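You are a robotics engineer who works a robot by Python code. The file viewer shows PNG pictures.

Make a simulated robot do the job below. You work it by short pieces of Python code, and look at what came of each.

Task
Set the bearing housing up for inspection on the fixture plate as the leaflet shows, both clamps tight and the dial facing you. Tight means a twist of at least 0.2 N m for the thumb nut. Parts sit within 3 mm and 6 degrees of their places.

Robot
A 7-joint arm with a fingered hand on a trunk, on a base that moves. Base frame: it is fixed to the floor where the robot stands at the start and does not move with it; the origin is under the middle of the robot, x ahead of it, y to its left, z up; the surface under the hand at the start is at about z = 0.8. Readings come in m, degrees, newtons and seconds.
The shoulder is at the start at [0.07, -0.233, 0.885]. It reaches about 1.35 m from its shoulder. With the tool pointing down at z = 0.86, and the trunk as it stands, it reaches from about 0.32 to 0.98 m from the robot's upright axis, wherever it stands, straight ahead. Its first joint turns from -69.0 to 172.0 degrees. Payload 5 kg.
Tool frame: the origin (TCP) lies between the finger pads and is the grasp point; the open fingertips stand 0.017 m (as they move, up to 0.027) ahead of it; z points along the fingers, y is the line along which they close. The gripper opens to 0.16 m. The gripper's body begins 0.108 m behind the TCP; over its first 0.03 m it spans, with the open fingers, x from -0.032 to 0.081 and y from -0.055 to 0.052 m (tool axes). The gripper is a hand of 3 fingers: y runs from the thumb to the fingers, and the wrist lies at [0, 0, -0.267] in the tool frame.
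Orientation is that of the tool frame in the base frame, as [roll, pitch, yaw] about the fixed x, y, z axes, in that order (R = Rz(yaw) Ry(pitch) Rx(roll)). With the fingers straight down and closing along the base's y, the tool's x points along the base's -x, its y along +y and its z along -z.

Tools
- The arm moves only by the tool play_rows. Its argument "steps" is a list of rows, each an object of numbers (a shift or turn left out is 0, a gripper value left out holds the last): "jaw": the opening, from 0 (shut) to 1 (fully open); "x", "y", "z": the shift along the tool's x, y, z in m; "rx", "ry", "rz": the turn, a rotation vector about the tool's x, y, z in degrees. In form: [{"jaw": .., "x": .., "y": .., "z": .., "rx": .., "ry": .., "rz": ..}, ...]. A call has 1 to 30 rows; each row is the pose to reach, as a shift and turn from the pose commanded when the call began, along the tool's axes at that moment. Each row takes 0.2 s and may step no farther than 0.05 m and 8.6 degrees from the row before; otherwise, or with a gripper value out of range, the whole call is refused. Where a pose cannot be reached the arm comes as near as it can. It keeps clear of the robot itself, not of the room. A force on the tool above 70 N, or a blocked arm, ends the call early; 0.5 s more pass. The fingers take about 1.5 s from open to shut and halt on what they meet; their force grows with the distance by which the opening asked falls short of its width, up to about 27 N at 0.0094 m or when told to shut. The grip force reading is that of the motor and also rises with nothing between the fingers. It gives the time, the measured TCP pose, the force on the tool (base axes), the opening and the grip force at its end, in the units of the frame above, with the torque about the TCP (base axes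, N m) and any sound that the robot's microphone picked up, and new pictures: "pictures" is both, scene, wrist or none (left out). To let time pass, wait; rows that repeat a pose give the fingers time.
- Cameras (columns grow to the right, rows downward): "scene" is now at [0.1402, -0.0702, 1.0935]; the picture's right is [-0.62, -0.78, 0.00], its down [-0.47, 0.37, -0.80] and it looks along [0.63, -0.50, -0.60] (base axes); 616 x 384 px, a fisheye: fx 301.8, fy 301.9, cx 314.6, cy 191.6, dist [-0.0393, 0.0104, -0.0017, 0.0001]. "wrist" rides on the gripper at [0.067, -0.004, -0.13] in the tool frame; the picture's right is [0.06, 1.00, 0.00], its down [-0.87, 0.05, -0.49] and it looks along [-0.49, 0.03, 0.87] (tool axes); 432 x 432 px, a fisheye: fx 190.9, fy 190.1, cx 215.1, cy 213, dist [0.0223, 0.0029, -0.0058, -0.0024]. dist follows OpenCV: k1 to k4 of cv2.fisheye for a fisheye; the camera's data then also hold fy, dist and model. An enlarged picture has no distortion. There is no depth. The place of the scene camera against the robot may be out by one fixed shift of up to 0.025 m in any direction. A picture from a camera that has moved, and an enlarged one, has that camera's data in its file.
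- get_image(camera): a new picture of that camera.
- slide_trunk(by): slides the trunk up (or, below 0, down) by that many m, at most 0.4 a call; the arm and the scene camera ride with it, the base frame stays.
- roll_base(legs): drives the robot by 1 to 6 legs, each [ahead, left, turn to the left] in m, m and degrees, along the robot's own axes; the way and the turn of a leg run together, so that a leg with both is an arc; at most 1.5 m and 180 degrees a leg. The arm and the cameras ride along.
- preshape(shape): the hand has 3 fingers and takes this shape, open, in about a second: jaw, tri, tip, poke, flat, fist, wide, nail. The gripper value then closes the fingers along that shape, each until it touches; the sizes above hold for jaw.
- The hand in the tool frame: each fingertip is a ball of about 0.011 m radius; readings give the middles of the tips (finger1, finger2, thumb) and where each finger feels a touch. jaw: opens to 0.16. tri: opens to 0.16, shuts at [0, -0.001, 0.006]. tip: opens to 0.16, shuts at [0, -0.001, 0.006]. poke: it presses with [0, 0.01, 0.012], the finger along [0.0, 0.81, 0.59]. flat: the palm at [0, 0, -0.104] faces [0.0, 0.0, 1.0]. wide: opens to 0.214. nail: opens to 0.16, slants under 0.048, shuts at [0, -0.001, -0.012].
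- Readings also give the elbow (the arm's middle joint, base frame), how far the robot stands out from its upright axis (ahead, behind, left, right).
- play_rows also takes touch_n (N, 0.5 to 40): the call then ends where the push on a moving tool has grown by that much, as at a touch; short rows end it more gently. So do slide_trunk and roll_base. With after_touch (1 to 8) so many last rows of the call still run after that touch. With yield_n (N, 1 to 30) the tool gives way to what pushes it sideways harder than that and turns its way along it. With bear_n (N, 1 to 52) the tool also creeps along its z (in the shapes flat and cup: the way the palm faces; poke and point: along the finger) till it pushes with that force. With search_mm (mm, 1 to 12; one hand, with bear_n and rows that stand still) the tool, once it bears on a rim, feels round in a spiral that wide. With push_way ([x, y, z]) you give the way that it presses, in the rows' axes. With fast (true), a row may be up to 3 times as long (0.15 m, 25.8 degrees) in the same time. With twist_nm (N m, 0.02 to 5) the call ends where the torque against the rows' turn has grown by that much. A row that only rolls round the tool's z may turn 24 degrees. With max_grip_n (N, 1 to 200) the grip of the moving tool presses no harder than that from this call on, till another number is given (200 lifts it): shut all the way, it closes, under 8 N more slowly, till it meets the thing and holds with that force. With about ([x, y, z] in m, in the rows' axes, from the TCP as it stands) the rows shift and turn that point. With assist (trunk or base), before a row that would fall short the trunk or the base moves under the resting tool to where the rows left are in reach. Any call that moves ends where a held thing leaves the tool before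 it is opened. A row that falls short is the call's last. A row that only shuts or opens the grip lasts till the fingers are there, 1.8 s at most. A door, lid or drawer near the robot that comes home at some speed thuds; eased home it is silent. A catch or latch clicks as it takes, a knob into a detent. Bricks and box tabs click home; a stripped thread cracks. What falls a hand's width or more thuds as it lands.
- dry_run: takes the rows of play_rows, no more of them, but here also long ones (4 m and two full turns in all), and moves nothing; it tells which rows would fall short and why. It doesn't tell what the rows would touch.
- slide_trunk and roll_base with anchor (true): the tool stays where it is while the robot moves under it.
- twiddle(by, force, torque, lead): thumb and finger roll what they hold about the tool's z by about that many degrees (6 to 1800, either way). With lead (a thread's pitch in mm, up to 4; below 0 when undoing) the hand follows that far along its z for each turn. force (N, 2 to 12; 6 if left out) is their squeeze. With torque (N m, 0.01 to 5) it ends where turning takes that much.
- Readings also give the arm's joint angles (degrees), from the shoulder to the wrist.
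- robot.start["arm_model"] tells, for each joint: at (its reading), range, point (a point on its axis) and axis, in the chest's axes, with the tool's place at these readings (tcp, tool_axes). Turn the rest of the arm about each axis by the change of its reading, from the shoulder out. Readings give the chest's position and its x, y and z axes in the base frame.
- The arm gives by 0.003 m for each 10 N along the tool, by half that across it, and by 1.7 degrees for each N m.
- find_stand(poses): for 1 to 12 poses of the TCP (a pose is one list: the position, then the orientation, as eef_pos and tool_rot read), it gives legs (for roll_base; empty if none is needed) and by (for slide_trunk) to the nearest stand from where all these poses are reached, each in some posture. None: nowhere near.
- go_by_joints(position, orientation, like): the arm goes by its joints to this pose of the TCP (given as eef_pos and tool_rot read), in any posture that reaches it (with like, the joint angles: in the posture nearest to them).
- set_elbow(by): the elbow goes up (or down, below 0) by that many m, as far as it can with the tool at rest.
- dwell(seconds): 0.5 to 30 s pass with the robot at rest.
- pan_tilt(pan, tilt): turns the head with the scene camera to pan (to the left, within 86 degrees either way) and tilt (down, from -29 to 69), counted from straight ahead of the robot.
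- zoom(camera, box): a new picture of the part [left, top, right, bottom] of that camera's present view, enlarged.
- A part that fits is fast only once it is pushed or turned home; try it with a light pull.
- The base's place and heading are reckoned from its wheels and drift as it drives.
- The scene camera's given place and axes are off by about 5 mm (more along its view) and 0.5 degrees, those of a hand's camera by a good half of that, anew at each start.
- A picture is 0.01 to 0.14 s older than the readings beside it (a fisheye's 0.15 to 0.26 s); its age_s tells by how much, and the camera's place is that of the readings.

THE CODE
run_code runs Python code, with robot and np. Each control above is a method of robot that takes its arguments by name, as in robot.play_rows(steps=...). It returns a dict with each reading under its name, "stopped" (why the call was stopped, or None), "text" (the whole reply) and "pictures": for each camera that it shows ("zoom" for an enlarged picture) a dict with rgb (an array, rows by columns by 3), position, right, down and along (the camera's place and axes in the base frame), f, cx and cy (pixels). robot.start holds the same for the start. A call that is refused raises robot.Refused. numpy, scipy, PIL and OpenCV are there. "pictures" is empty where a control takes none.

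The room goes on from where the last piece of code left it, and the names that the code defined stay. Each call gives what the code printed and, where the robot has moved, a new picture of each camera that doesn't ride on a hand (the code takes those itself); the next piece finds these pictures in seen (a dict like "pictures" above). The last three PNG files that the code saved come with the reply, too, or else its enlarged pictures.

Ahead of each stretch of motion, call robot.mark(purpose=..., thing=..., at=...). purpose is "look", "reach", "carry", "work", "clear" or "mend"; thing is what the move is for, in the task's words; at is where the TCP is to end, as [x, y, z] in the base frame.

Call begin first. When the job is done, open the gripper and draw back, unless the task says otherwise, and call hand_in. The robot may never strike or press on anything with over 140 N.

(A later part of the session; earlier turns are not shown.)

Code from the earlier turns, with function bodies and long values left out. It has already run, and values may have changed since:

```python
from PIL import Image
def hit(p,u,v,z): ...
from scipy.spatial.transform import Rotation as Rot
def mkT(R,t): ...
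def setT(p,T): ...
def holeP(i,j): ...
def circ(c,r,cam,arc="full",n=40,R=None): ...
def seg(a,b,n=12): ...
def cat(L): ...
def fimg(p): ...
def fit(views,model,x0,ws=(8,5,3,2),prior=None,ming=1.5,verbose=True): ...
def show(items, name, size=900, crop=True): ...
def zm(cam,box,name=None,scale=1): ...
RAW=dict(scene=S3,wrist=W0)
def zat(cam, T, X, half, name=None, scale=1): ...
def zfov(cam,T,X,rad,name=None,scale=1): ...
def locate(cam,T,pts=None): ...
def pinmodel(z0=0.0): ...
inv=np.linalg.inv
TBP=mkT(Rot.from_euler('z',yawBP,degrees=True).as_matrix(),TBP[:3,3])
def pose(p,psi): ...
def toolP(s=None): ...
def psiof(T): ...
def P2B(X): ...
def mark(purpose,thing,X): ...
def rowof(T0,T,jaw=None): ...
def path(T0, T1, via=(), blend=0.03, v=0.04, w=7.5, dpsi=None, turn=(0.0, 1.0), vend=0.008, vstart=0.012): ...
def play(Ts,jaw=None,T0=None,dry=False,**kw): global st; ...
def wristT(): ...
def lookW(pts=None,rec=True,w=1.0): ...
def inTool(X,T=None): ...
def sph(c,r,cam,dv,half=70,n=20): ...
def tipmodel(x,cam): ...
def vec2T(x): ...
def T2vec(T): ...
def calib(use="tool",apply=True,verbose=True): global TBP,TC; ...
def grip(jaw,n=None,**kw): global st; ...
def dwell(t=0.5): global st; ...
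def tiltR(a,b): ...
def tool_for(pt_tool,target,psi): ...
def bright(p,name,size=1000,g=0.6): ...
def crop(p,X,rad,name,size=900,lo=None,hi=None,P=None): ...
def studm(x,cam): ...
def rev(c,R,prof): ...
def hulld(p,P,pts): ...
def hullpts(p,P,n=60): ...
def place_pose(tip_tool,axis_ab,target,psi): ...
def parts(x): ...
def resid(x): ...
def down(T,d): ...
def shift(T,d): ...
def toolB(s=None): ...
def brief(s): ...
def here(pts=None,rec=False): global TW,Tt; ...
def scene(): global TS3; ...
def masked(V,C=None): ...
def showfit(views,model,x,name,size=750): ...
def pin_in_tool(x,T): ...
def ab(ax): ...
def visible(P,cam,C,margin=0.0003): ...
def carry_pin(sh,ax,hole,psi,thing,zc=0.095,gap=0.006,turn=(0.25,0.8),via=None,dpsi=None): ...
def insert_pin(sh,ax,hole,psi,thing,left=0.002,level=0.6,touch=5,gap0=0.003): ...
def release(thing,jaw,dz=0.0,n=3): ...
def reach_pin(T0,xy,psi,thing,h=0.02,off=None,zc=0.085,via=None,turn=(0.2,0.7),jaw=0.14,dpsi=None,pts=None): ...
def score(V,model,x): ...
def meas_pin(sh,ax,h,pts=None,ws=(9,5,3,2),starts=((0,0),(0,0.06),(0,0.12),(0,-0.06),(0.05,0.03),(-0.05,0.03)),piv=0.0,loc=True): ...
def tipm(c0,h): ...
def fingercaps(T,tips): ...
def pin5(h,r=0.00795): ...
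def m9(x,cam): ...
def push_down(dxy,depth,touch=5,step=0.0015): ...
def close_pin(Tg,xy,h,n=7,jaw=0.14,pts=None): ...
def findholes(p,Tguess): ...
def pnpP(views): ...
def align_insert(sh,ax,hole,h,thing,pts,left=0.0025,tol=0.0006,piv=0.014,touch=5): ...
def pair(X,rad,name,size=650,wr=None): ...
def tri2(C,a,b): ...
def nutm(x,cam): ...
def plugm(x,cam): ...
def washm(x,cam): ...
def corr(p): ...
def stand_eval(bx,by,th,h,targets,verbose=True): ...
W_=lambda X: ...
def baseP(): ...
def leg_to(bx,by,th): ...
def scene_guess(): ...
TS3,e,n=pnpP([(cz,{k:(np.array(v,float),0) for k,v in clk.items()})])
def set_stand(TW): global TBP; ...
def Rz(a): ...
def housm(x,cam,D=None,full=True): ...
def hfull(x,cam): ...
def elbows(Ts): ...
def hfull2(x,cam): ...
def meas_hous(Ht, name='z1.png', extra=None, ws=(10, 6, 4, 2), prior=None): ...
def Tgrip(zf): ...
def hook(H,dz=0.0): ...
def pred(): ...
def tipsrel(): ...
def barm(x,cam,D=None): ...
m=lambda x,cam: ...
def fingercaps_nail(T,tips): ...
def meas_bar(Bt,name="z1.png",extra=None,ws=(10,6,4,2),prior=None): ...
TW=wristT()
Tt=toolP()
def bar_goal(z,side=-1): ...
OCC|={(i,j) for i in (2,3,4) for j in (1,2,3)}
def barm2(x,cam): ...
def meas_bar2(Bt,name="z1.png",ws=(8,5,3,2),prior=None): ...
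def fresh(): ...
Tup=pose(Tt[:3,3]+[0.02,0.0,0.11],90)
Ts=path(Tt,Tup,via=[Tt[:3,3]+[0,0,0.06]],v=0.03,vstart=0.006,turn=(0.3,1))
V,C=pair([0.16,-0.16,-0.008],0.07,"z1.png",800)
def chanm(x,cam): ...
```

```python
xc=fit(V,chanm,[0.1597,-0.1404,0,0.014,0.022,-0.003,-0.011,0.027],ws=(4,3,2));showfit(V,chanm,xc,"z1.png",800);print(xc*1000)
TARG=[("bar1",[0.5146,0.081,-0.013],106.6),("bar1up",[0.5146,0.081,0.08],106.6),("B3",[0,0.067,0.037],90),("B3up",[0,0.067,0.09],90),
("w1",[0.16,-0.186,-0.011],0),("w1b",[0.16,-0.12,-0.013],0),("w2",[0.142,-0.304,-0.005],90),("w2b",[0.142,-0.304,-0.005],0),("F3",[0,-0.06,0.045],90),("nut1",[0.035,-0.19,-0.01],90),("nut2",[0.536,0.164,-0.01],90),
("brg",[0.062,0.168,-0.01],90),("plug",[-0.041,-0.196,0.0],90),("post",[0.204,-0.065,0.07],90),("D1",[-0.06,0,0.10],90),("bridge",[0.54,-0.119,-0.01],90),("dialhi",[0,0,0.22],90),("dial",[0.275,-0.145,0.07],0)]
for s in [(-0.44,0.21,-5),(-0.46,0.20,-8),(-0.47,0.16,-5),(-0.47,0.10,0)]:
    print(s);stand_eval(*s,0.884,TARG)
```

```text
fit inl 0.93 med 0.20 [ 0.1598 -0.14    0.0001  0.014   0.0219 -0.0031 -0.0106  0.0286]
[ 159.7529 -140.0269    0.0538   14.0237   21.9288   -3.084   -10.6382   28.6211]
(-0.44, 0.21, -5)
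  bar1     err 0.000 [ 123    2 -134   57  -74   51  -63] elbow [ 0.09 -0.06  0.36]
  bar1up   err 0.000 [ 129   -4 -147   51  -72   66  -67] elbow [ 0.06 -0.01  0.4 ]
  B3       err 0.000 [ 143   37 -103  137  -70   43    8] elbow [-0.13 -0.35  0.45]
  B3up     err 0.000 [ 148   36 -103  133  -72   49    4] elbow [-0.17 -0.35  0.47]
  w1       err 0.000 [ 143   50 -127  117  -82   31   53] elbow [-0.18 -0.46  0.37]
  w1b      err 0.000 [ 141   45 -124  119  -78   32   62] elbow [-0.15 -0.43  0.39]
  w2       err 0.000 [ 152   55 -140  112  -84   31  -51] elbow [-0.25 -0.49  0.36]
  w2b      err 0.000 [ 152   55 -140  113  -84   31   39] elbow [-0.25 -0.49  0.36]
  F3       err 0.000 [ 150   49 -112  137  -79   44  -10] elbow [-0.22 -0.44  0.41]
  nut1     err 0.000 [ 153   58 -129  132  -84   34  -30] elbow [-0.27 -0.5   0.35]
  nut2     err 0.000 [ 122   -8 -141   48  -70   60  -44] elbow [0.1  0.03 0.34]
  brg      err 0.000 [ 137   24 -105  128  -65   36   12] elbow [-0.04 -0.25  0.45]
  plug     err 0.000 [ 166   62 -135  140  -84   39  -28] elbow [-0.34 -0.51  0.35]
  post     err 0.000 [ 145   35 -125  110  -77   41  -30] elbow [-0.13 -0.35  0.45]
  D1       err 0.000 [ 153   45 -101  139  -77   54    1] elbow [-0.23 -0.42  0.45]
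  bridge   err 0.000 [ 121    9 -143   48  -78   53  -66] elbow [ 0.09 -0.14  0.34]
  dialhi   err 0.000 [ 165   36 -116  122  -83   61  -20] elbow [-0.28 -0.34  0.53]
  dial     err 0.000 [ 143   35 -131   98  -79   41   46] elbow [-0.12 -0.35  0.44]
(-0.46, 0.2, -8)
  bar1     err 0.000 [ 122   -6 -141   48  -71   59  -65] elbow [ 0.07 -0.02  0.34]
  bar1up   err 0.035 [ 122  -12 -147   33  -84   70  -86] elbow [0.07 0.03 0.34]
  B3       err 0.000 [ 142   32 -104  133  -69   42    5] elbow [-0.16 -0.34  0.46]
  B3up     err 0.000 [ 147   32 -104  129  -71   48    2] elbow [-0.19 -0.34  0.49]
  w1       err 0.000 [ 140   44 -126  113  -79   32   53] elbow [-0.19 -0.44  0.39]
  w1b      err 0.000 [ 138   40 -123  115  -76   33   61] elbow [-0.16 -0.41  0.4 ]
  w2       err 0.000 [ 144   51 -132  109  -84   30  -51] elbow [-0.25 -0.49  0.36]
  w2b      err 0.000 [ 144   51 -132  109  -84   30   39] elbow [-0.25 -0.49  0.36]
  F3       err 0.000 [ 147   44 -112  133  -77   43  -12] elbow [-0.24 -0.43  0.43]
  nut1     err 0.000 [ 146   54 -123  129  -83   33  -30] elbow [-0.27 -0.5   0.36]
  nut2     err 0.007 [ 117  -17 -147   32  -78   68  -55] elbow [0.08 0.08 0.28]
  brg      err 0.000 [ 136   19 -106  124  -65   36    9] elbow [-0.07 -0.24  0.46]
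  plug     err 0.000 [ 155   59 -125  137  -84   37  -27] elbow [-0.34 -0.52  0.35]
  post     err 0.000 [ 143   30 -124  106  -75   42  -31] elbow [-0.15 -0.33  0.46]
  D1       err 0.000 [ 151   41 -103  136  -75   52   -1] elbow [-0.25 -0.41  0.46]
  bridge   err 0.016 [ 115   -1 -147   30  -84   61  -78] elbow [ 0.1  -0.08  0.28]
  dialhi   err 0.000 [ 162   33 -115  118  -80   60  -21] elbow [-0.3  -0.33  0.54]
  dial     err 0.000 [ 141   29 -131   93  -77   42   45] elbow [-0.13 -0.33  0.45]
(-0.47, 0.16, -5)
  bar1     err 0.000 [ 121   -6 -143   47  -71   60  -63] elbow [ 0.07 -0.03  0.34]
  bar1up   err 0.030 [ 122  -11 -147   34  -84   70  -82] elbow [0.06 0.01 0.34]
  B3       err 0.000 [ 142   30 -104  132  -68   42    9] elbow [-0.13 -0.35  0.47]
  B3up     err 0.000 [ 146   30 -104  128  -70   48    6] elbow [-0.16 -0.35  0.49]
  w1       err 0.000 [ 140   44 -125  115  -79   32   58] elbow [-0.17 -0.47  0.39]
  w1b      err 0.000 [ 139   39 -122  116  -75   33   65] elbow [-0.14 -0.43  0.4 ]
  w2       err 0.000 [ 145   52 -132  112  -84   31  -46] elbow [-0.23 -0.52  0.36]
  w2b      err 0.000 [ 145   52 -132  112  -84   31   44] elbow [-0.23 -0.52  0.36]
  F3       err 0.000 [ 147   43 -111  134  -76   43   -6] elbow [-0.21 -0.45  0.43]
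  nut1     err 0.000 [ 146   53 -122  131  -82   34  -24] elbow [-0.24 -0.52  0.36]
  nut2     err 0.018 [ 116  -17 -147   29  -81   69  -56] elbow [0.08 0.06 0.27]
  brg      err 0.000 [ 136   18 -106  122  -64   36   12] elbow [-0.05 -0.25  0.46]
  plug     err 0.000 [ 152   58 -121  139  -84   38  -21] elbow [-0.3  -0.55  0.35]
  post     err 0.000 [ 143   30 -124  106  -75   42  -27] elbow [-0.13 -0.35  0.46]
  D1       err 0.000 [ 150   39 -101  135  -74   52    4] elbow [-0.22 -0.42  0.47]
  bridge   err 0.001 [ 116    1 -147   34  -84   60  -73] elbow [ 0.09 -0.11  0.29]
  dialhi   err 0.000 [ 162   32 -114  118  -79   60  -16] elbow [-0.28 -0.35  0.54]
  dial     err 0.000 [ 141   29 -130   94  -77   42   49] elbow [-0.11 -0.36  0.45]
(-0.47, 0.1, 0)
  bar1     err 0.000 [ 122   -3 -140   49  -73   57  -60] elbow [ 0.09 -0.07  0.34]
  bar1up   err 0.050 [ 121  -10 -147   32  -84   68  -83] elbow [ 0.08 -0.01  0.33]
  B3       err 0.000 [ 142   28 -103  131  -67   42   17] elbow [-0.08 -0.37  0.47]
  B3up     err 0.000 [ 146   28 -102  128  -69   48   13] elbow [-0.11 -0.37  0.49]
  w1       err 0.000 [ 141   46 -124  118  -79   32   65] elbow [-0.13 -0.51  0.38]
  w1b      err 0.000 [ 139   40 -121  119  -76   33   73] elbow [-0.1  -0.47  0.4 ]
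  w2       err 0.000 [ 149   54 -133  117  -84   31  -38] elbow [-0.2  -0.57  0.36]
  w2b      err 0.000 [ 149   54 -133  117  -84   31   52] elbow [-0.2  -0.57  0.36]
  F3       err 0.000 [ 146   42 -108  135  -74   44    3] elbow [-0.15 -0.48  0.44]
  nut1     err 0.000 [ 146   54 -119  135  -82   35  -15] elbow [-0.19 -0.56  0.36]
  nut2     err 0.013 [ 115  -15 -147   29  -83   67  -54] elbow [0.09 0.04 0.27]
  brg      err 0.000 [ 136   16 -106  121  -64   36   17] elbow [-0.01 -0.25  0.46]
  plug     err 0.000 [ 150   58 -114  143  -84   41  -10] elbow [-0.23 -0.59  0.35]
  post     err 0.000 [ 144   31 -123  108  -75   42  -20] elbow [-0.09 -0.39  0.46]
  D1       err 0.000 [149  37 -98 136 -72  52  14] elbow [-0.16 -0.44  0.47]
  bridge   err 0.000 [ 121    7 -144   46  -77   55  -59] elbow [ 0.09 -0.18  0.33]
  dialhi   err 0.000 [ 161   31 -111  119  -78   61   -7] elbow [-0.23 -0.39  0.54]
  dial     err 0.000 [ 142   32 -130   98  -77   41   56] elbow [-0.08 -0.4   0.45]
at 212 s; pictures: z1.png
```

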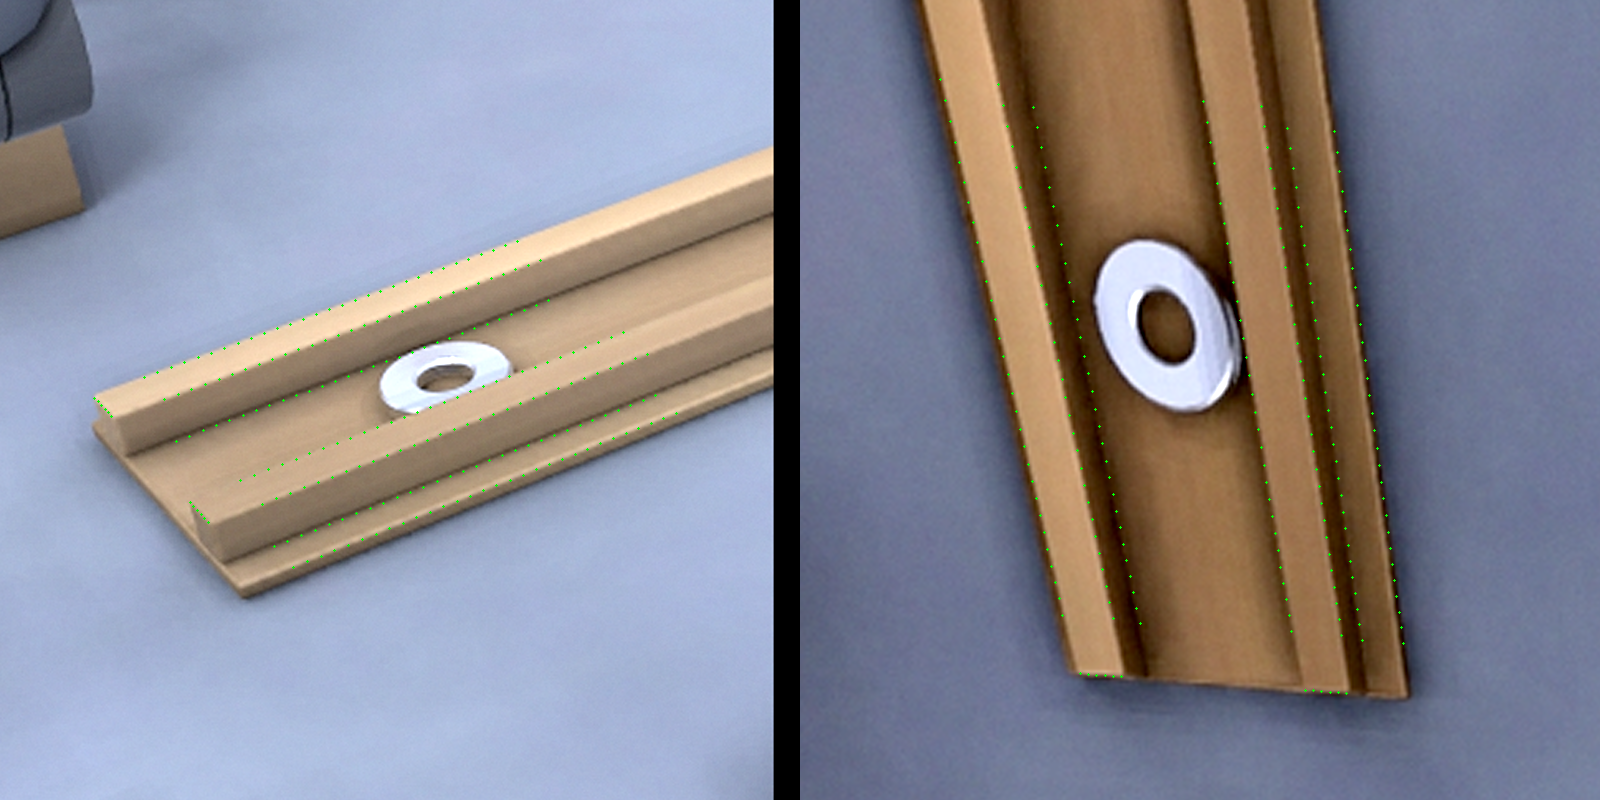

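```python
def poseB(X,psi):
    T=TBP@pose(X,psi);return [round(float(v),4) for v in T[:3,3]]+[round(float(v),2) for v in Rot.from_matrix(T[:3,:3]).as_euler('xyz',degrees=True)]
sel=["bar1","bar1up","B3","w1","w2","F3","nut1","nut2","plug","D1","bridge","dialhi"]
r=robot.find_stand(poses=[poseB(X,p) for n,X,p in TARG if n in sel]);print(r["text"])
print(baseP(),leg_to(-0.44,0.21,-5),leg_to(-0.44,0.20,-7))
```

```text
legs: [[-0.075, 0.225, 0.0], [0.0, 0.0, 30.0]]
by: 0.0
(np.float64(-0.4543917052259354), np.float64(0.09700929651292826), np.float64(-36.99721048029622)) [-0.0274, 0.1121, 32.0] [-0.0255, 0.102, 30.0]
at 212 s; pictures: scene
```

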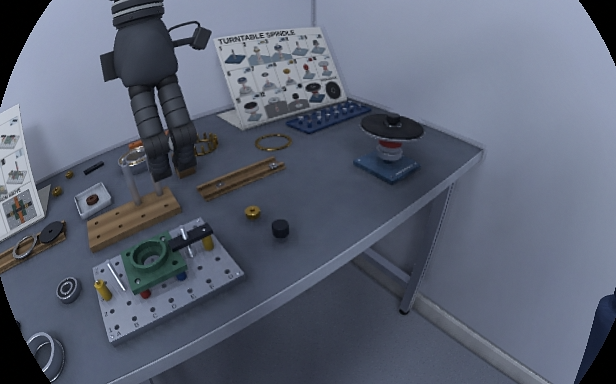

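```python
def virt(X,psi,S,T=None):
    x,y,h=baseP();Tc=mkT(Rz(np.radians(h)),[x,y,0]);Ts=mkT(Rz(np.radians(S[2])),[S[0],S[1],0])
    T=TBP@Tc@inv(Ts)@(pose(X,psi) if T is None else T)
    return [round(float(v),4) for v in T[:3,3]]+[round(float(v),2) for v in Rot.from_matrix(T[:3,:3]).as_euler('xyz',degrees=True)]
import time
for S in [(-0.44,0.21,-5),(-0.42,0.24,-8),(-0.42,0.29,-7)]:
    bad=[];t0=time.time()
    for n,X,p in TARG:
        r=robot.find_stand(poses=[virt(X,p,S)])
        if r["legs"] or r["by"]: bad.append((n,r["legs"],r["by"]))
    print(S,bad,round(time.time()-t0))
```

```text
(-0.44, 0.21, -5) [('bar1', [[0.075, 0.0, 0.0]], 0.0), ('bar1up', [[0.075, 0.075, 0.0]], 0.0), ('nut2', [[0.075, 0.075, 0.0]], 0.0), ('bridge', [[0.075, 0.0, 0.0]], 0.1)] 7
(-0.42, 0.24, -8) [('bar1', [[0.075, 0.0, 0.0]], 0.0), ('bar1up', [[0.075, 0.0, 0.0]], 0.0), ('nut2', [[0.075, 0.075, 0.0]], 0.0), ('bridge', [[0.075, 0.0, 0.0]], 0.0)] 7
(-0.42, 0.29, -7) [('bar1', [[0.075, 0.0, 0.0]], 0.0), ('bar1up', [[0.075, 0.0, 0.0]], 0.0), ('nut2', [[0.075, 0.0, 0.0]], 0.0), ('bridge', [[0.075, 0.0, 0.0]], 0.1)] 8
at 212 s; pictures: scene
```

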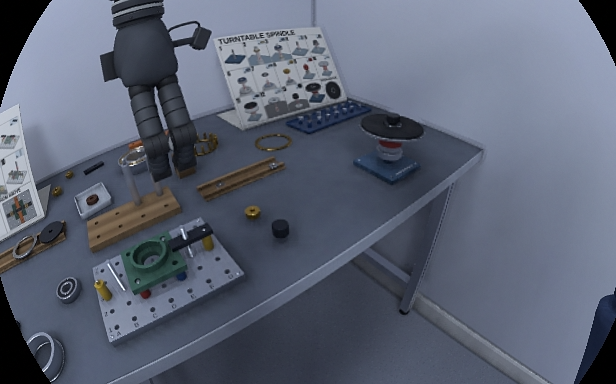

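```python
chk=["bar1up","nut2","bridge","plug","w2","nut1","D1","dialhi","B3"]
for S in [(-0.41,0.26,0),(-0.42,0.24,5),(-0.41,0.30,3),(-0.42,0.28,10),(-0.43,0.20,10)]:
    bad=[]
    for n,X,p in TARG:
        if n not in chk: continue
        r=robot.find_stand(poses=[virt(X,p,S)])
        if r["legs"] or r["by"]: bad.append((n,r["legs"],r["by"]))
    th=np.radians(S[2]);print(S,"shoulder",np.round([S[0]+0.07*np.cos(th)+0.233*np.sin(th),S[1]+0.07*np.sin(th)-0.233*np.cos(th)],3),bad)
```

```text
(-0.41, 0.26, 0) shoulder [-0.34   0.027] [('bar1up', [[0.075, 0.0, 0.0]], 0.0), ('nut2', [[0.075, 0.0, 0.0]], 0.0), ('D1', [], -0.1), ('bridge', [[0.075, 0.0, 0.0]], 0.0)]
(-0.42, 0.24, 5) shoulder [-0.33   0.014] [('bar1up', [], 0.1), ('B3', [], -0.1), ('nut2', [[0.075, 0.0, 0.0]], 0.0), ('plug', [], -0.1), ('D1', [], -0.1), ('bridge', [[0.075, 0.0, 0.0]], 0.0)]
(-0.41, 0.3, 3) shoulder [-0.328  0.071] [('bar1up', [], 0.1), ('B3', [], -0.1), ('nut2', [[0.075, 0.0, 0.0]], 0.0), ('D1', [], -0.1), ('bridge', [[0.075, 0.0, 0.0]], 0.0)]
(-0.42, 0.28, 10) shoulder [-0.311  0.063] [('B3', [], -0.1), ('D1', [], -0.1), ('bridge', [[0.0, -0.075, 0.0]], 0.0)]
(-0.43, 0.2, 10) shoulder [-0.321 -0.017] [('bar1up', [], 0.1), ('B3', [], -0.1), ('nut2', [[0.075, 0.0, 0.0]], 0.0), ('plug', [], -0.1), ('D1', [], -0.1), ('bridge', [], 0.1)]
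at 212 s; pictures: scene
```

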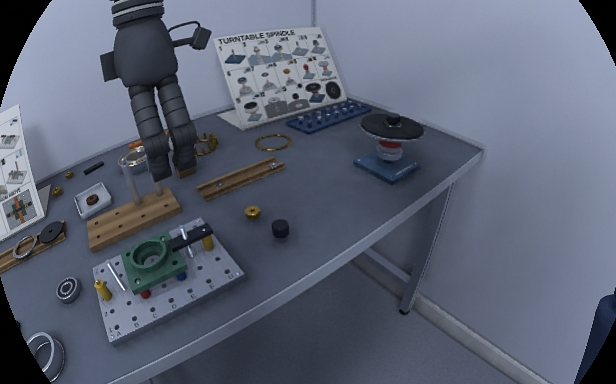

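```python
def virtT(T,S):
    x,y,h=baseP();Tc=mkT(Rz(np.radians(h)),[x,y,0]);Ts=mkT(Rz(np.radians(S[2])),[S[0],S[1],0]);return Tc@inv(Ts)@T
def dry1(T,S):
    T0=toolP();Tv=virtT(T,S);Tm=shift(Tv,[0,0,0.04])
    return robot.dry_run(steps=[rowof(T0,Tm),rowof(T0,Tv)])["text"].split("\n")
for S in [(-0.44,0.21,-5),(-0.42,0.24,-5)]:
    print(S)
    for n,X,p in TARG:
        if n in chk+["bar1"]:
            t=dry1(pose(X,p),S);print("  ",n,[l[:200] for l in t if not l.startswith("fingertips")])
```

```text
(-0.44, 0.21, -5)
   bar1 ['every row is in reach']
   bar1up ['would fall short: row 1 (row 1: joint 3, 5 at its end (1 is at the shoulder); short by 0.009 m and 0.0 degrees; another posture of the arm reaches the last pose; with assist the robot looks for a plac']
   B3 ['every row is in reach']
   w2 ['every row is in reach']
   nut1 ['every row is in reach']
   nut2 ['every row is in reach']
   plug ['would fall short: row 1 (row 1: joint 1, 5 at its end (1 is at the shoulder); short by 0.012 m and 1.0 degrees; another posture of the arm reaches the last pose; with assist the robot looks for a plac']
   D1 ['every row is in reach']
   bridge ['every row is in reach']
   dialhi ['every row is in reach']
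(-0.42, 0.24, -5)
   bar1 ['every row is in reach']
   bar1up ['every row is in reach']
   B3 ['every row is in reach']
   w2 ['would fall short: row 1 (row 1: joint 3, 5 at its end (1 is at the shoulder); short by 0.019 m and 1.0 degrees; another posture of the arm reaches the last pose; with assist the robot looks for a plac']
   nut1 ['every row is in reach']
   nut2 ['every row is in reach']
   plug ['would fall short: row 1, 2 (row 1: joint 1, 5 at its end (1 is at the shoulder); short by 0.057 m and 4.0 degrees; another posture of the arm reaches the last pose; with assist the robot looks for a p']
   D1 ['every row is in reach']
   bridge ['every row is in reach']
   dialhi ['would fall short: row 1 (row 1: joint 1, 5 at its end (1 is at the shoulder); short by 0.03 m and 3.0 degrees; another posture of the arm reaches the last pose; with assist the robot looks for a place']
at 212 s; pictures: scene
```

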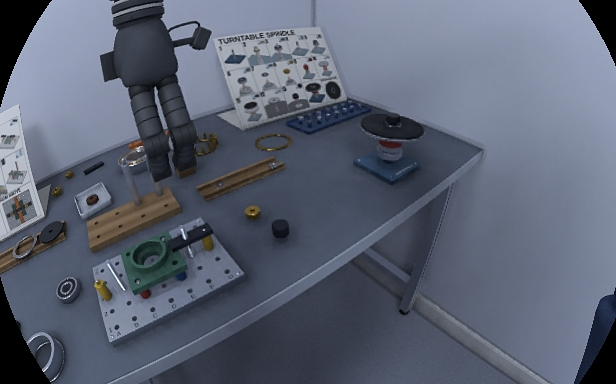

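```python
for S in [(-0.415,0.21,-10),(-0.42,0.19,-8)]:
    print(S)
    for n,X,p in TARG:
        if n in chk+["bar1","F3"]:
            t=dry1(pose(X,p),S);print("  ",n,[l[:130] for l in t if not l.startswith("fingertips")])
```

```text
(-0.415, 0.21, -10)
   bar1 ['every row is in reach']
   bar1up ['every row is in reach']
   B3 ['every row is in reach']
   w2 ['every row is in reach']
   F3 ['every row is in reach']
   nut1 ['every row is in reach']
   nut2 ['every row is in reach']
   plug ['every row is in reach']
   D1 ['every row is in reach']
   bridge ['every row is in reach']
   dialhi ['every row is in reach']
(-0.42, 0.19, -8)
   bar1 ['every row is in reach']
   bar1up ['every row is in reach']
   B3 ['every row is in reach']
   w2 ['every row is in reach']
   F3 ['every row is in reach']
   nut1 ['every row is in reach']
   nut2 ['every row is in reach']
   plug ['every row is in reach']
   D1 ['every row is in reach']
   bridge ['every row is in reach']
   dialhi ['every row is in reach']
at 212 s; pictures: scene
```

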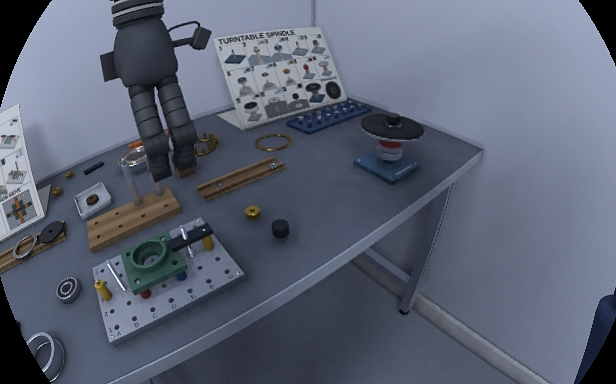

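```python
lg=leg_to(-0.418,0.20,-9);print(lg)
mark("reach","clamp bar",[0.5146,0.081,-0.013])
st=robot.roll_base(legs=[lg]);brief(st);dwell();STAND=2;print(baseP())
fresh();TS3=scene_guess();TW=wristT()
V=zfov("scene",TS3,[0,0,0],0.13)
G=np.vstack([circ(holeP(i,j),0.00415,V["position"],n=16)[0] for i in range(7) for j in range(5)])
czs=crop(V,[0,0,0],0.13,"z1.png",1100,P=G)
```

```text
[-0.0068, 0.1101, 28.0]
t 213.4 P [0.0745 0.2674 0.1489] psi 117.3 tilt [ 0.22 -0.24] F [ 0.8 -0.3  0.1] M [-0.04 -0.01  0.02] w 0.0309 grip 0.0 q [147   9 -97 111 -69  52 -19] STOP: None
t 213.9 P [0.0747 0.2678 0.1487] psi 117.2 tilt [ 0.2  -0.24] F [ 0.1 -0.1 -0.5] M [0.   0.03 0.  ] w 0.0309 grip 0.0 q [147   9 -97 111 -69  52 -19] STOP: None
(np.float64(-0.41888532146239943), np.float64(0.1975731901927004), np.float64(-9.89721048029621))
at 214 s; pictures: scene, z1.png
```

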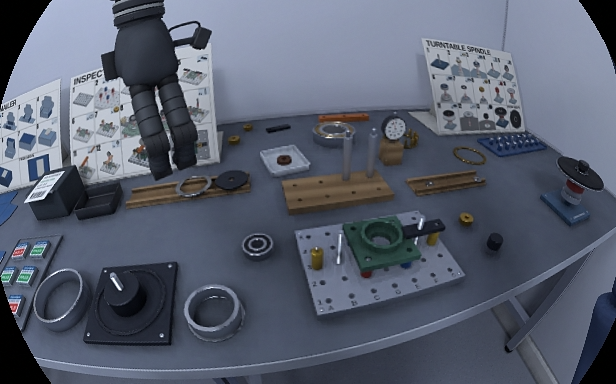

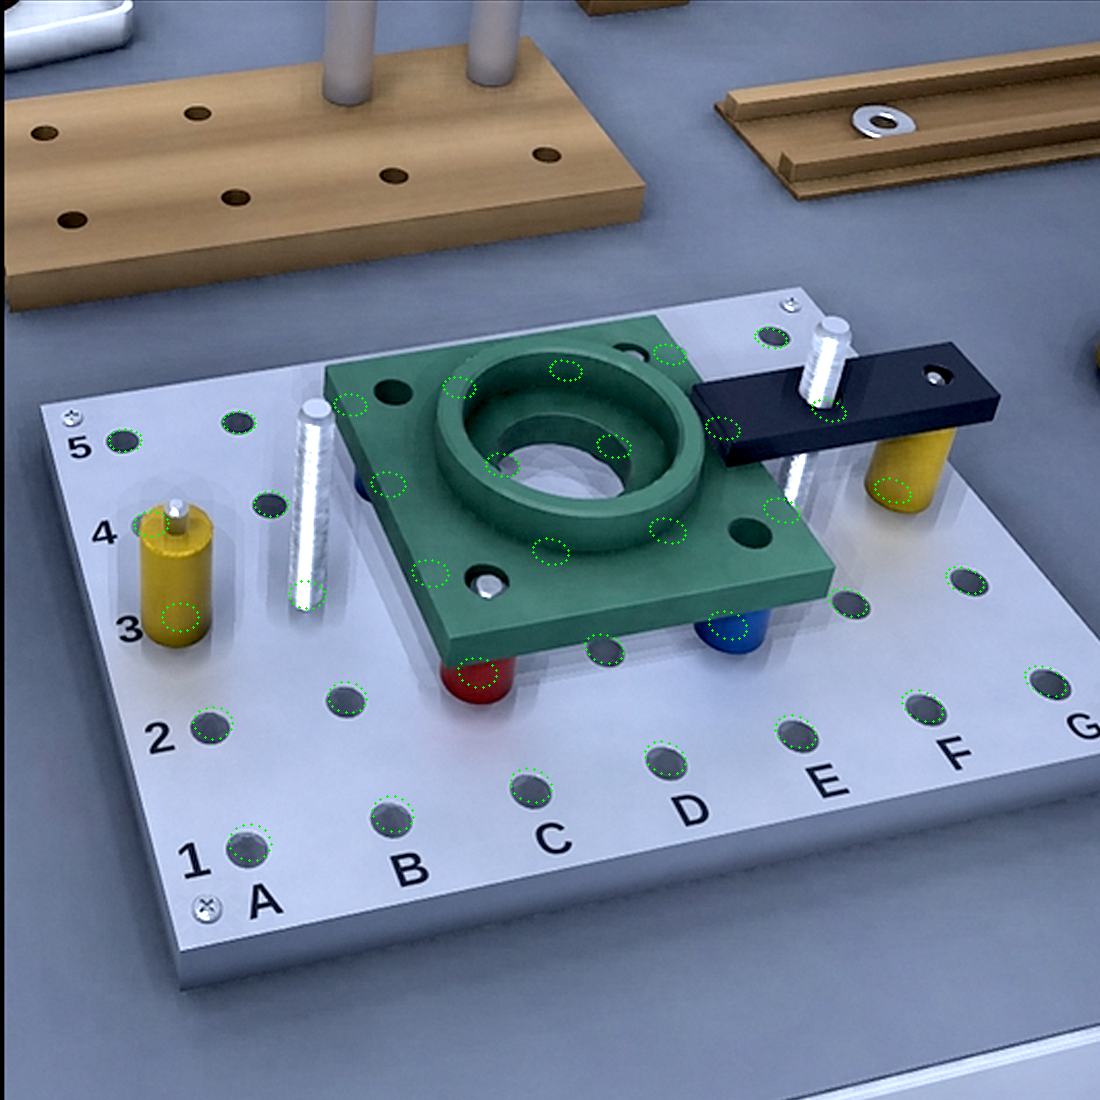

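```python
OCC-={(2,2),(3,1),(3,2),(3,3),(4,2)};OCC|={(3,2),(3,3),(2,2),(4,2),(0,3),(5,3),(6,3),(3,4),(2,4),(4,4),(5,4)}
Tg_=TS3.copy();scene();D=TS3@inv(Tg_);print("correction",D[:3,3],Rot.from_matrix(D[:3,:3]).as_rotvec(degrees=True))
q=setT(RAW["scene"],TS3)
print("leaflet corner",hit(q,220,163,-0.014),hit(q,88,187,-0.014))
x1=np.array([0.5166,0.0742,-0.006,np.radians(106.6),0,0])
V=zfov("scene",TS3,[0.5146,0.10,-0.006],0.12)
crop(V,[0.5146,0.10,-0.006],0.12,"z1.png",1000,P=cat(barm(x1,V["position"]))[0])
com=x1[:3]+0.007*np.array([np.cos(x1[3]),np.sin(x1[3]),0])
Th=pose([com[0],com[1],0.024],106.6)
Ts=path(toolP(),Th,via=[[0.35,0.12,0.13],[com[0]-0.005,com[1],0.07]],blend=0.06,v=0.04,vend=0.004);play(Ts,dry=True);print(elbows(Ts)[::3].round(2))
```

```text
scene located: rms mm 0.041 n 26
correction [ 0.0027 -0.0014 -0.0023] [0.2703 0.2833 0.084 ]
leaflet corner [ 0.3603  0.2378 -0.014 ] [ 0.3473  0.6042 -0.014 ]
16 every row is in reach
fingertips at the last pose, as now bent (base frame): [[0.961, -0.206, 0.848], [0.97, -0.177, 0.848], [1.015, -0.209, 0.849]]
[[  -0.09   -0.15    0.54    0.    146.21    9.6   -98.83  109.52  -68.88   51.99  -21.27]
 [  -0.07   -0.16    0.53    0.    144.99    9.67 -108.21  101.76  -70.43   51.14  -32.74]
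 [  -0.05   -0.14    0.51    0.    142.8     7.52 -118.06   90.26  -71.56   51.95  -44.25]
 [  -0.     -0.1     0.48    0.    138.14    2.31 -127.72   75.24  -71.61   54.77  -54.11]
 [   0.06   -0.04    0.42    0.    130.57   -5.38 -138.26   57.42  -70.51   60.77  -61.89]
 [   0.08   -0.05    0.39    0.    127.2    -4.96 -137.42   56.88  -69.05   57.61  -60.  ]]
at 214 s; pictures: scene, z1.png
```

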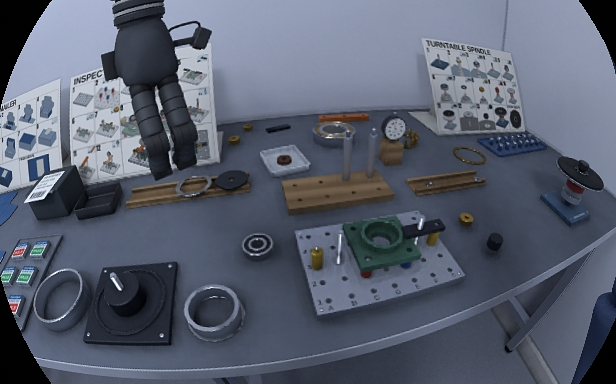

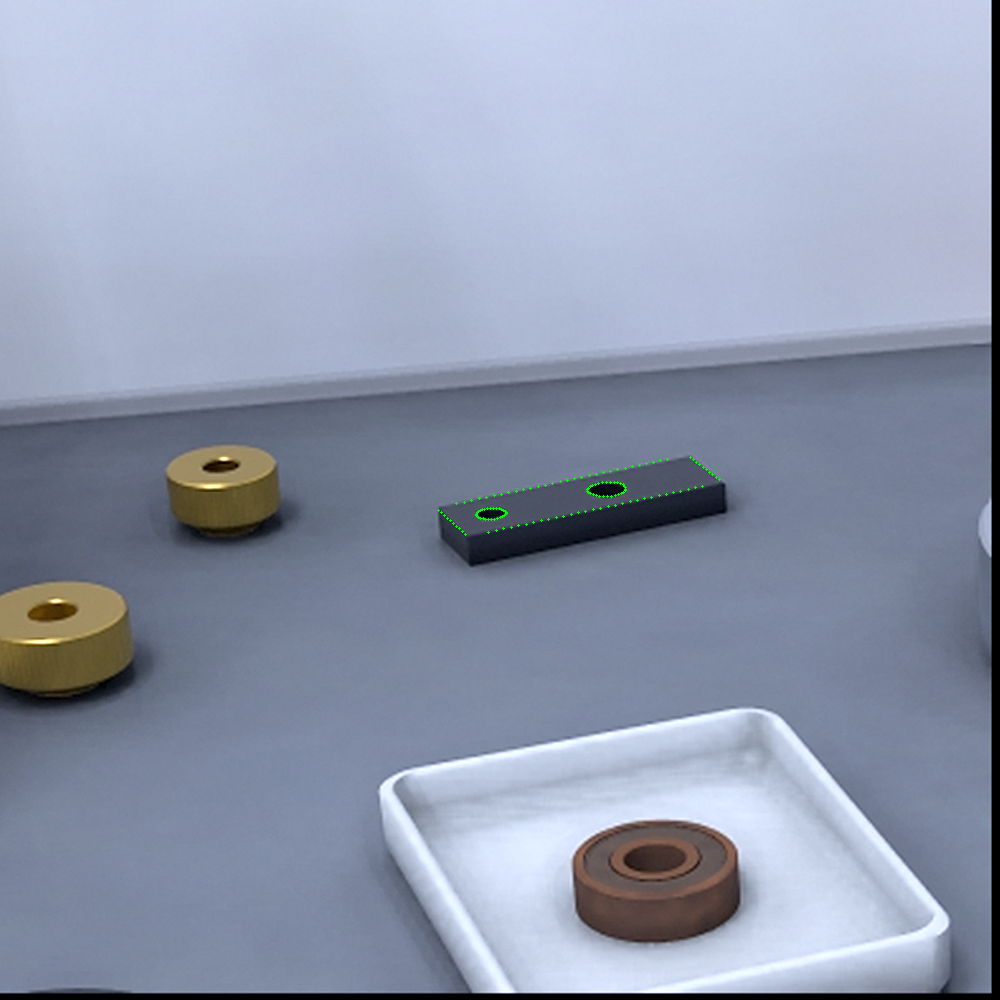

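```python
Ts=path(toolP(),Th,via=[[0.30,0.11,0.13],[com[0]-0.005,com[1],0.075]],blend=0.07,v=0.04,vend=0.004)
play(Ts);dwell()
fresh();TW=wristT();Tt=toolP()
V=zfov("wrist",TW,com,0.05)
m=lambda x,cam:barm(np.r_[x[:4],0,0],cam)
x=fit([V],m,x1[:4],ws=(20,12,7,4,2));showfit([V],m,x,"z1.png",800)
```

```text
t 218.2 P [0.5121 0.0825 0.0246] psi 106.5 tilt [0.01 0.17] F [-0.3  0.3  0.5] M [ 0.02 -0.02 -0.01] w 0.0309 grip 0.0 q [ 129   -4 -138   59  -66   58  -57] STOP: None
t 218.7 P [0.5121 0.0824 0.0247] psi 106.5 tilt [0.01 0.17] F [0.  0.1 0. ] M [ 0.03 -0.    0.  ] w 0.0309 grip 0.1 q [ 129   -4 -138   59  -66   58  -57] STOP: None
  fit inl 0.81 med 0.55 [ 0.5154  0.0726 -0.005   1.8416]
at 219 s; pictures: scene, z1.png
```

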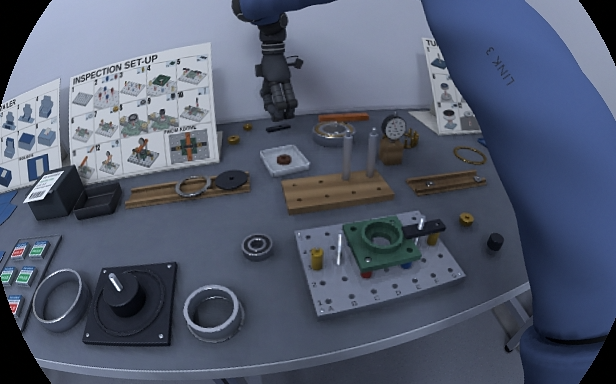

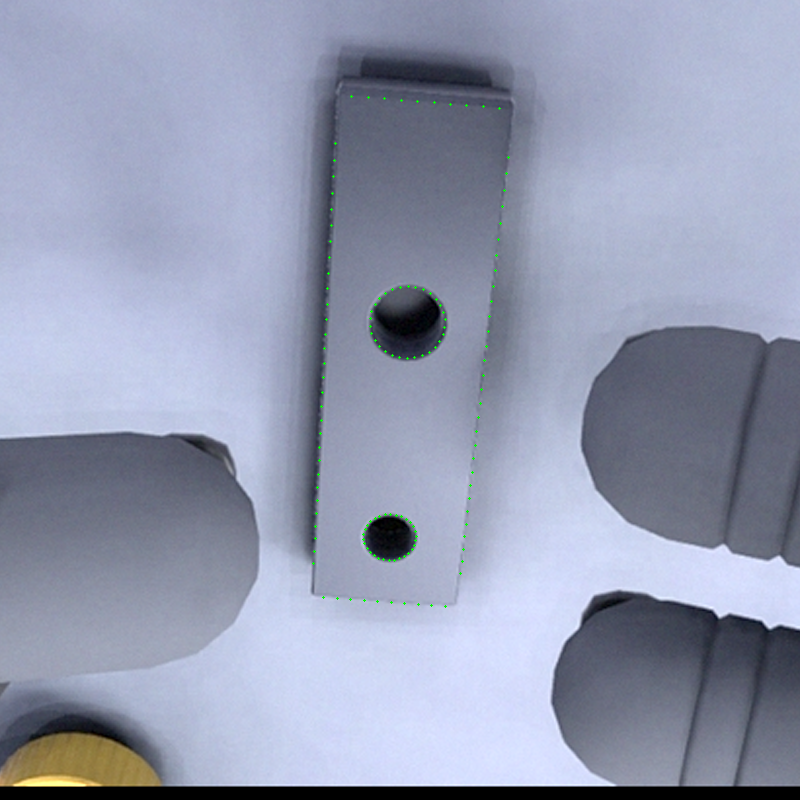

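```python
xb=np.r_[x,0,0];com=xb[:3]+0.007*np.array([np.cos(xb[3]),np.sin(xb[3]),0]);psib=np.degrees(xb[3])
Tg=tool_for([0,-0.0025,0],[com[0],com[1],-0.007],psib)
Ts=path(Tt,Tg,v=0.008,vstart=0.006,vend=0.003);play(Ts,T0=Tt)
Ts=[shift(Tg,[0,0,-0.0015*k]) for k in range(1,8)]
play(Ts,T0=Tg,touch_n=3)
print(st["fingertips"])
if st["stopped"] and "force" in st["stopped"]:
    st=robot.play_rows(steps=[dict(jaw=0)],max_grip_n=6,bear_n=3);brief(st);print(st["fingertips"])
    dwell();print(st["fingertips"])
fresh();TW=wristT();Tt=toolP()
V=zfov("wrist",TW,com,0.06);crop(V,com,0.05,"z1.png",900,P=cat(barm(xb,V["position"]))[0]);
```

```text
t 220.1 P [ 0.5125  0.0765 -0.0073] psi 105.6 tilt [-0.21 -0.28] F [-0.4 -0.  -0.8] M [-0.01 -0.01 -0.01] w 0.0309 grip 0.0 q [ 127   -3 -137   61  -66   55  -55] STOP: None
t 221.9 P [ 0.5126  0.0775 -0.0129] psi 105.6 tilt [-0.32 -0.22] F [0.3 0.8 1.3] M [ 0.02  0.04 -0.02] w 0.0308 grip 0.0 q [ 127   -3 -136   61  -66   54  -55] STOP: stopped in row 6: the force on the tool changed by as much as was asked; the commanded pose now lies on the row's line, as far along as the tool got
    ['touch: [-, [-0.017, 0.019, -0.0007], -]']
[[0.0151, 0.0252, -0.0117], [-0.0155, 0.0258, -0.0108], [-0.0003, -0.0271, -0.0128]]
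t 223.0 P [ 0.5133  0.0794 -0.0146] psi 105.6 tilt [-0.22 -0.33] F [0.2 0.3 2.6] M [ 0.01 -0.01 -0.01] w 0.0165 grip 5.8 q [ 127   -3 -136   61  -66   54  -55] STOP: None
    ['touch: [[0.0155, 0.0096, -0.0071], [-0.0149, 0.0142, -0.0039], [0.0007, -0.0177, -0.0064]]']
[[0.0145, 0.0172, -0.0127], [-0.0148, 0.0176, -0.0121], [0.0004, -0.0222, -0.0142]]
t 223.5 P [ 0.5135  0.0795 -0.0149] psi 105.6 tilt [-0.24 -0.34] F [0.9 0.2 2.1] M [-0.   -0.01  0.01] w 0.0158 grip 5.7 q [ 127   -3 -136   61  -66   54  -55] STOP: None
    ['touch: [[0.0151, 0.0077, -0.01], [-0.0149, 0.0093, -0.0078], [-0.0001, -0.0126, -0.0087]]']
[[0.0145, 0.0172, -0.0127], [-0.0148, 0.0176, -0.0121], [0.0005, -0.021, -0.0147]]
at 224 s; pictures: scene, z1.png
```

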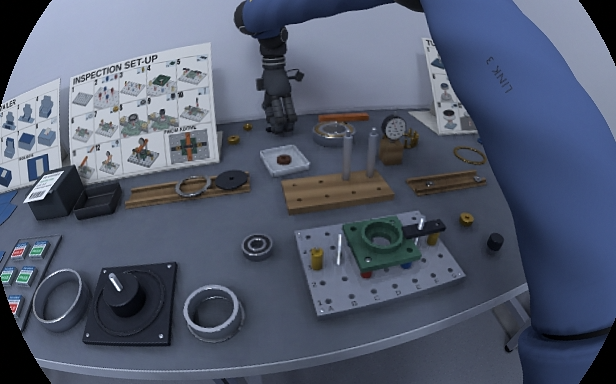

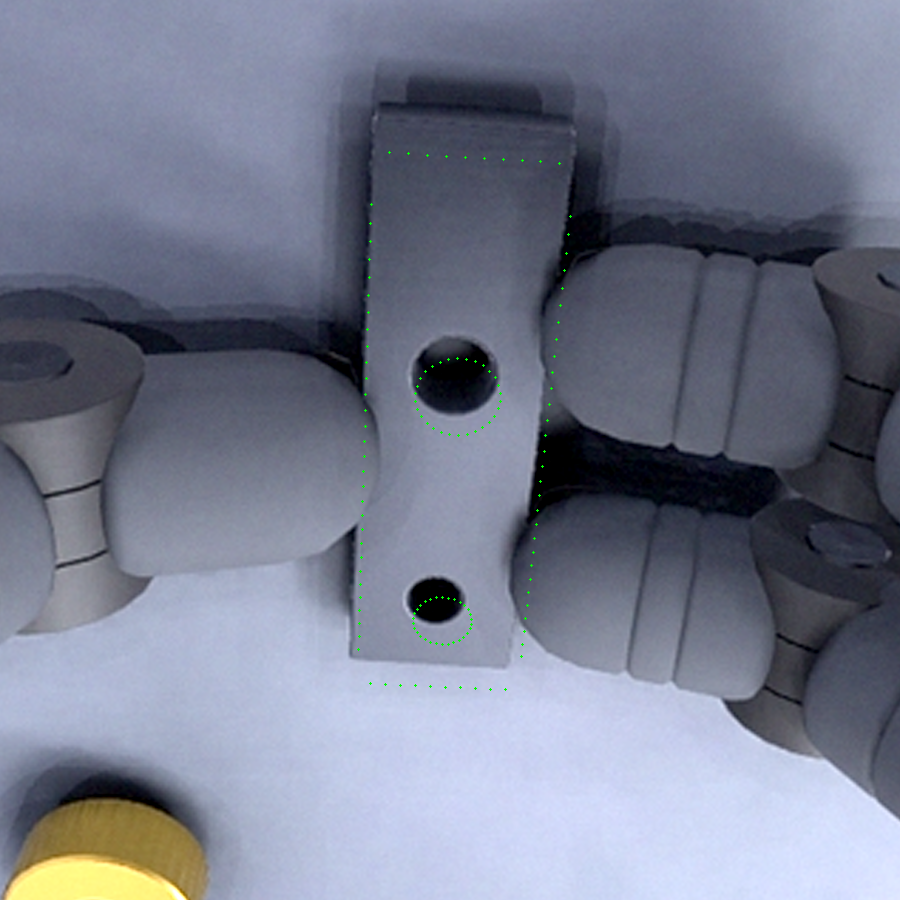

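```python
mark("carry","clamp bar",[0,0.069,0.037])
Ts=[shift(Tt,[0,0,z]) for z in (0.004,0.011,0.019,0.027)]
play(Ts,T0=Tt);dwell();print(st["fingertips"])
fresh();TW=wristT();Tt=toolP()
Bt=mkT(np.diag([-1,1,-1.]),[0.0095,-0.002,-0.001])
Bt=meas_bar(Bt,ws=(16,10,6,4,2))
```

```text
t 225.4 P [0.5119 0.076  0.013 ] psi 105.5 tilt [-0.22 -0.28] F [ 0.3 -1.4  0.1] M [0.   0.01 0.  ] w 0.0082 grip 6.1 q [ 128   -4 -138   60  -67   57  -56] STOP: None
    ['touch: [-, [-0.0112, 0.0094, -0.0001], [-0.0077, -0.0113, -0.0009]]']
t 225.9 P [0.5119 0.0763 0.013 ] psi 105.5 tilt [-0.22 -0.29] F [ 0.   0.2 -0.9] M [ 0.01 -0.   -0.01] w 0.0082 grip 6.1 q [ 128   -4 -138   60  -67   57  -56] STOP: None
    ['touch: [-, [-0.0111, 0.0091, 0.0005], [-0.0072, -0.0113, -0.001]]']
[[0.0155, 0.0115, -0.0127], [-0.0161, 0.0149, -0.0102], [0.0, -0.0183, -0.0122]]
  fit inl 0.49 med 0.54 [ 0.5134  0.0673  0.0075  1.777  -0.0499 -0.3706]
bar in P [0.5134 0.0673 0.0075] small hole [0.507  0.0947 0.0179] yaw 101.81 tilt [ -2.86 -21.23] in tool [0.0091 0.0009 0.0055] [-0.9367 -0.0374 -0.3481] [ 0.3393  0.1487 -0.9289]
at 226 s; pictures: scene, z1.png
```

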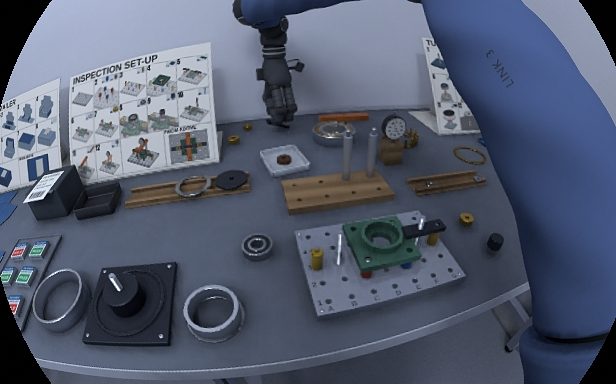

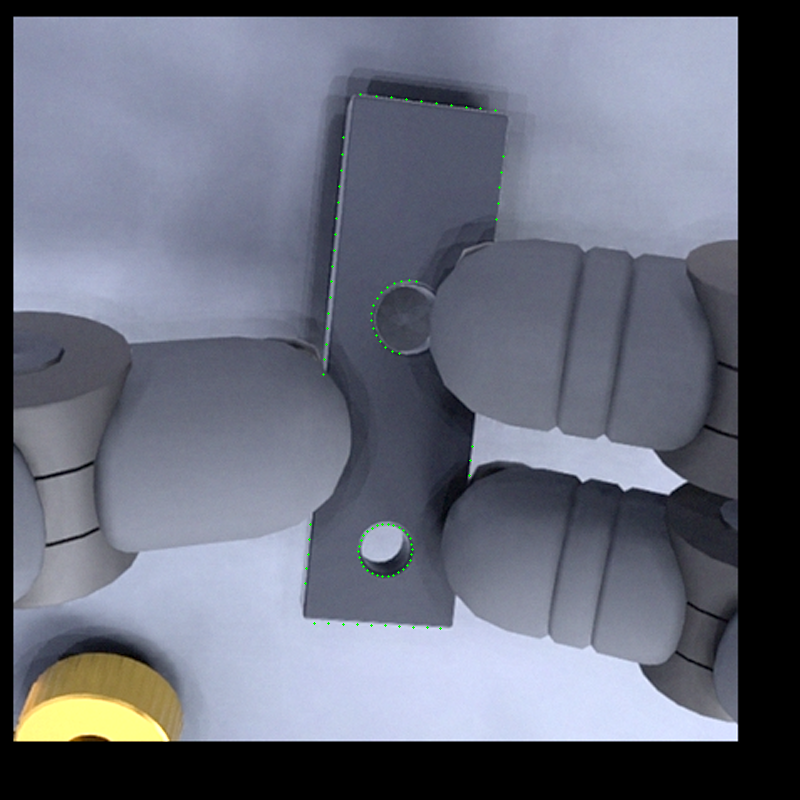

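```python
mark("mend","clamp bar",[0.512,0.076,-0.005])
Ts=[shift(Tt,[0,0,-z]) for z in (0.003,0.006,0.009,0.012,0.0145,0.0165,0.0175)]
play(Ts,T0=Tt,touch_n=3)
grip(0.16);dwell()
fresh();TW=wristT();Tt=toolP()
V=masked([zfov("wrist",TW,com,0.05)],fingercaps_nail(Tt,st["fingertips"]))
x=fit(V,m,[0.5135,0.0675,-0.006,1.79],ws=(20,12,7,4,2));showfit(V,m,x,"z1.png",800);print(inv(Tt)@np.r_[x[:3],1],np.degrees(x[3]))
```

```text
t 227.2 P [0.5118 0.0786 0.0037] psi 105.7 tilt [-0.19 -0.25] F [0.3 0.7 0.6] M [-0.01 -0.01 -0.01] w 0.0002 grip 4.5 q [ 128   -4 -137   60  -66   56  -56] STOP: stopped in row 5: the held thing left the tool; the commanded pose is now the measured one
t 228.4 P [0.5119 0.0784 0.0037] psi 105.7 tilt [-0.2  -0.24] F [ 0.3  0.2 -0.4] M [0.01 0.01 0.01] w 0.0236 grip 0.1 q [ 128   -4 -137   60  -66   56  -56] STOP: None
   tips [[0.0153, 0.0227, -0.0121], [-0.015, 0.0227, -0.0108], [0.0002, -0.0254, -0.0134]]
t 229.0 P [0.5119 0.0784 0.0037] psi 105.7 tilt [-0.2  -0.24] F [ 0.1  0.1 -0.2] M [ 0.    0.01 -0.01] w 0.0238 grip 0.1 q [ 128   -4 -137   60  -66   56  -56] STOP: None
  fit inl 0.51 med 0.27 [ 0.5148  0.0687 -0.0056  1.7121]
[ 0.0101 -0.0002  0.0092  1.    ] 98.09513828841436
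at 229 s; pictures: scene, z1.png
```

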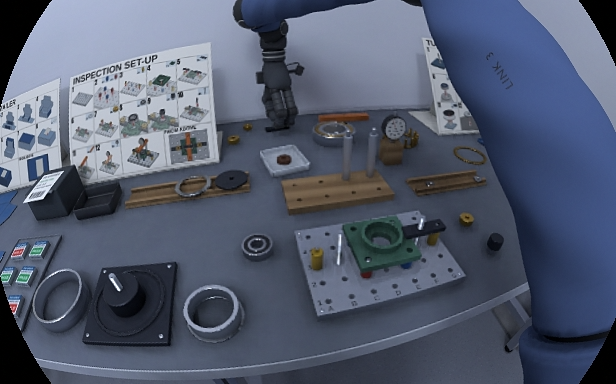

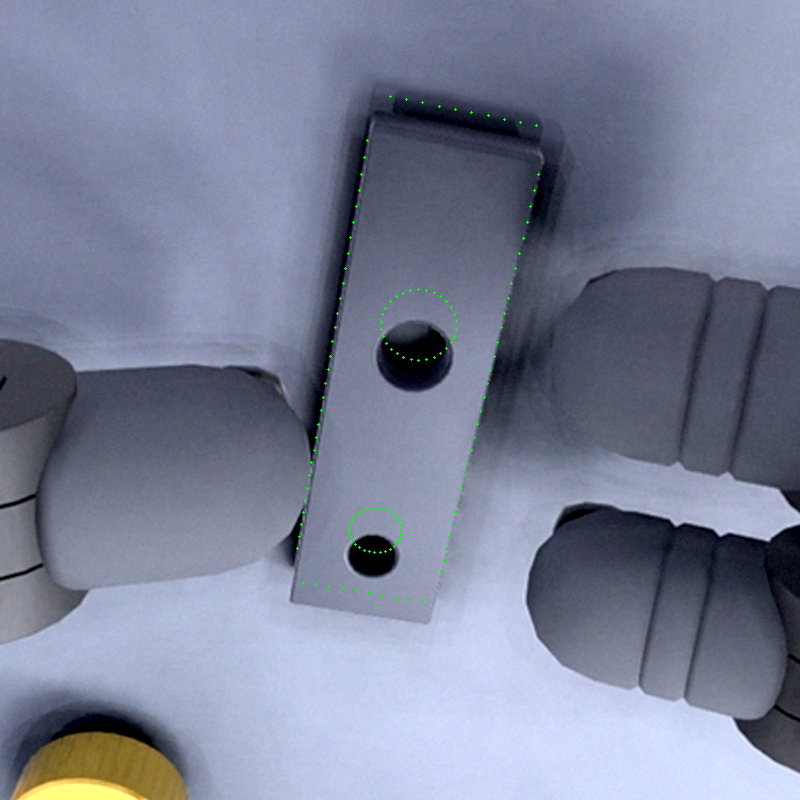

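```python
x0=x.copy();x0[:2]+=0.0046*np.array([np.cos(x[3]),np.sin(x[3])])
x=fit(V,m,x0,ws=(7,4,2));showfit(V,m,x,"z1.png",800);print(inv(Tt)@np.r_[x[:3],1],np.degrees(x[3]))
xb=np.r_[x,0,0];com=xb[:3]+0.007*np.array([np.cos(xb[3]),np.sin(xb[3]),0]);psib=np.degrees(xb[3]);print(com)
```

```text
fit inl 0.84 med 0.42 [ 0.5142  0.0729 -0.0057  1.712 ]
[ 0.0059 -0.0007  0.0094  1.    ] 98.09234937203888
[ 0.5132  0.0798 -0.0057]
at 229 s; pictures: z1.png
```

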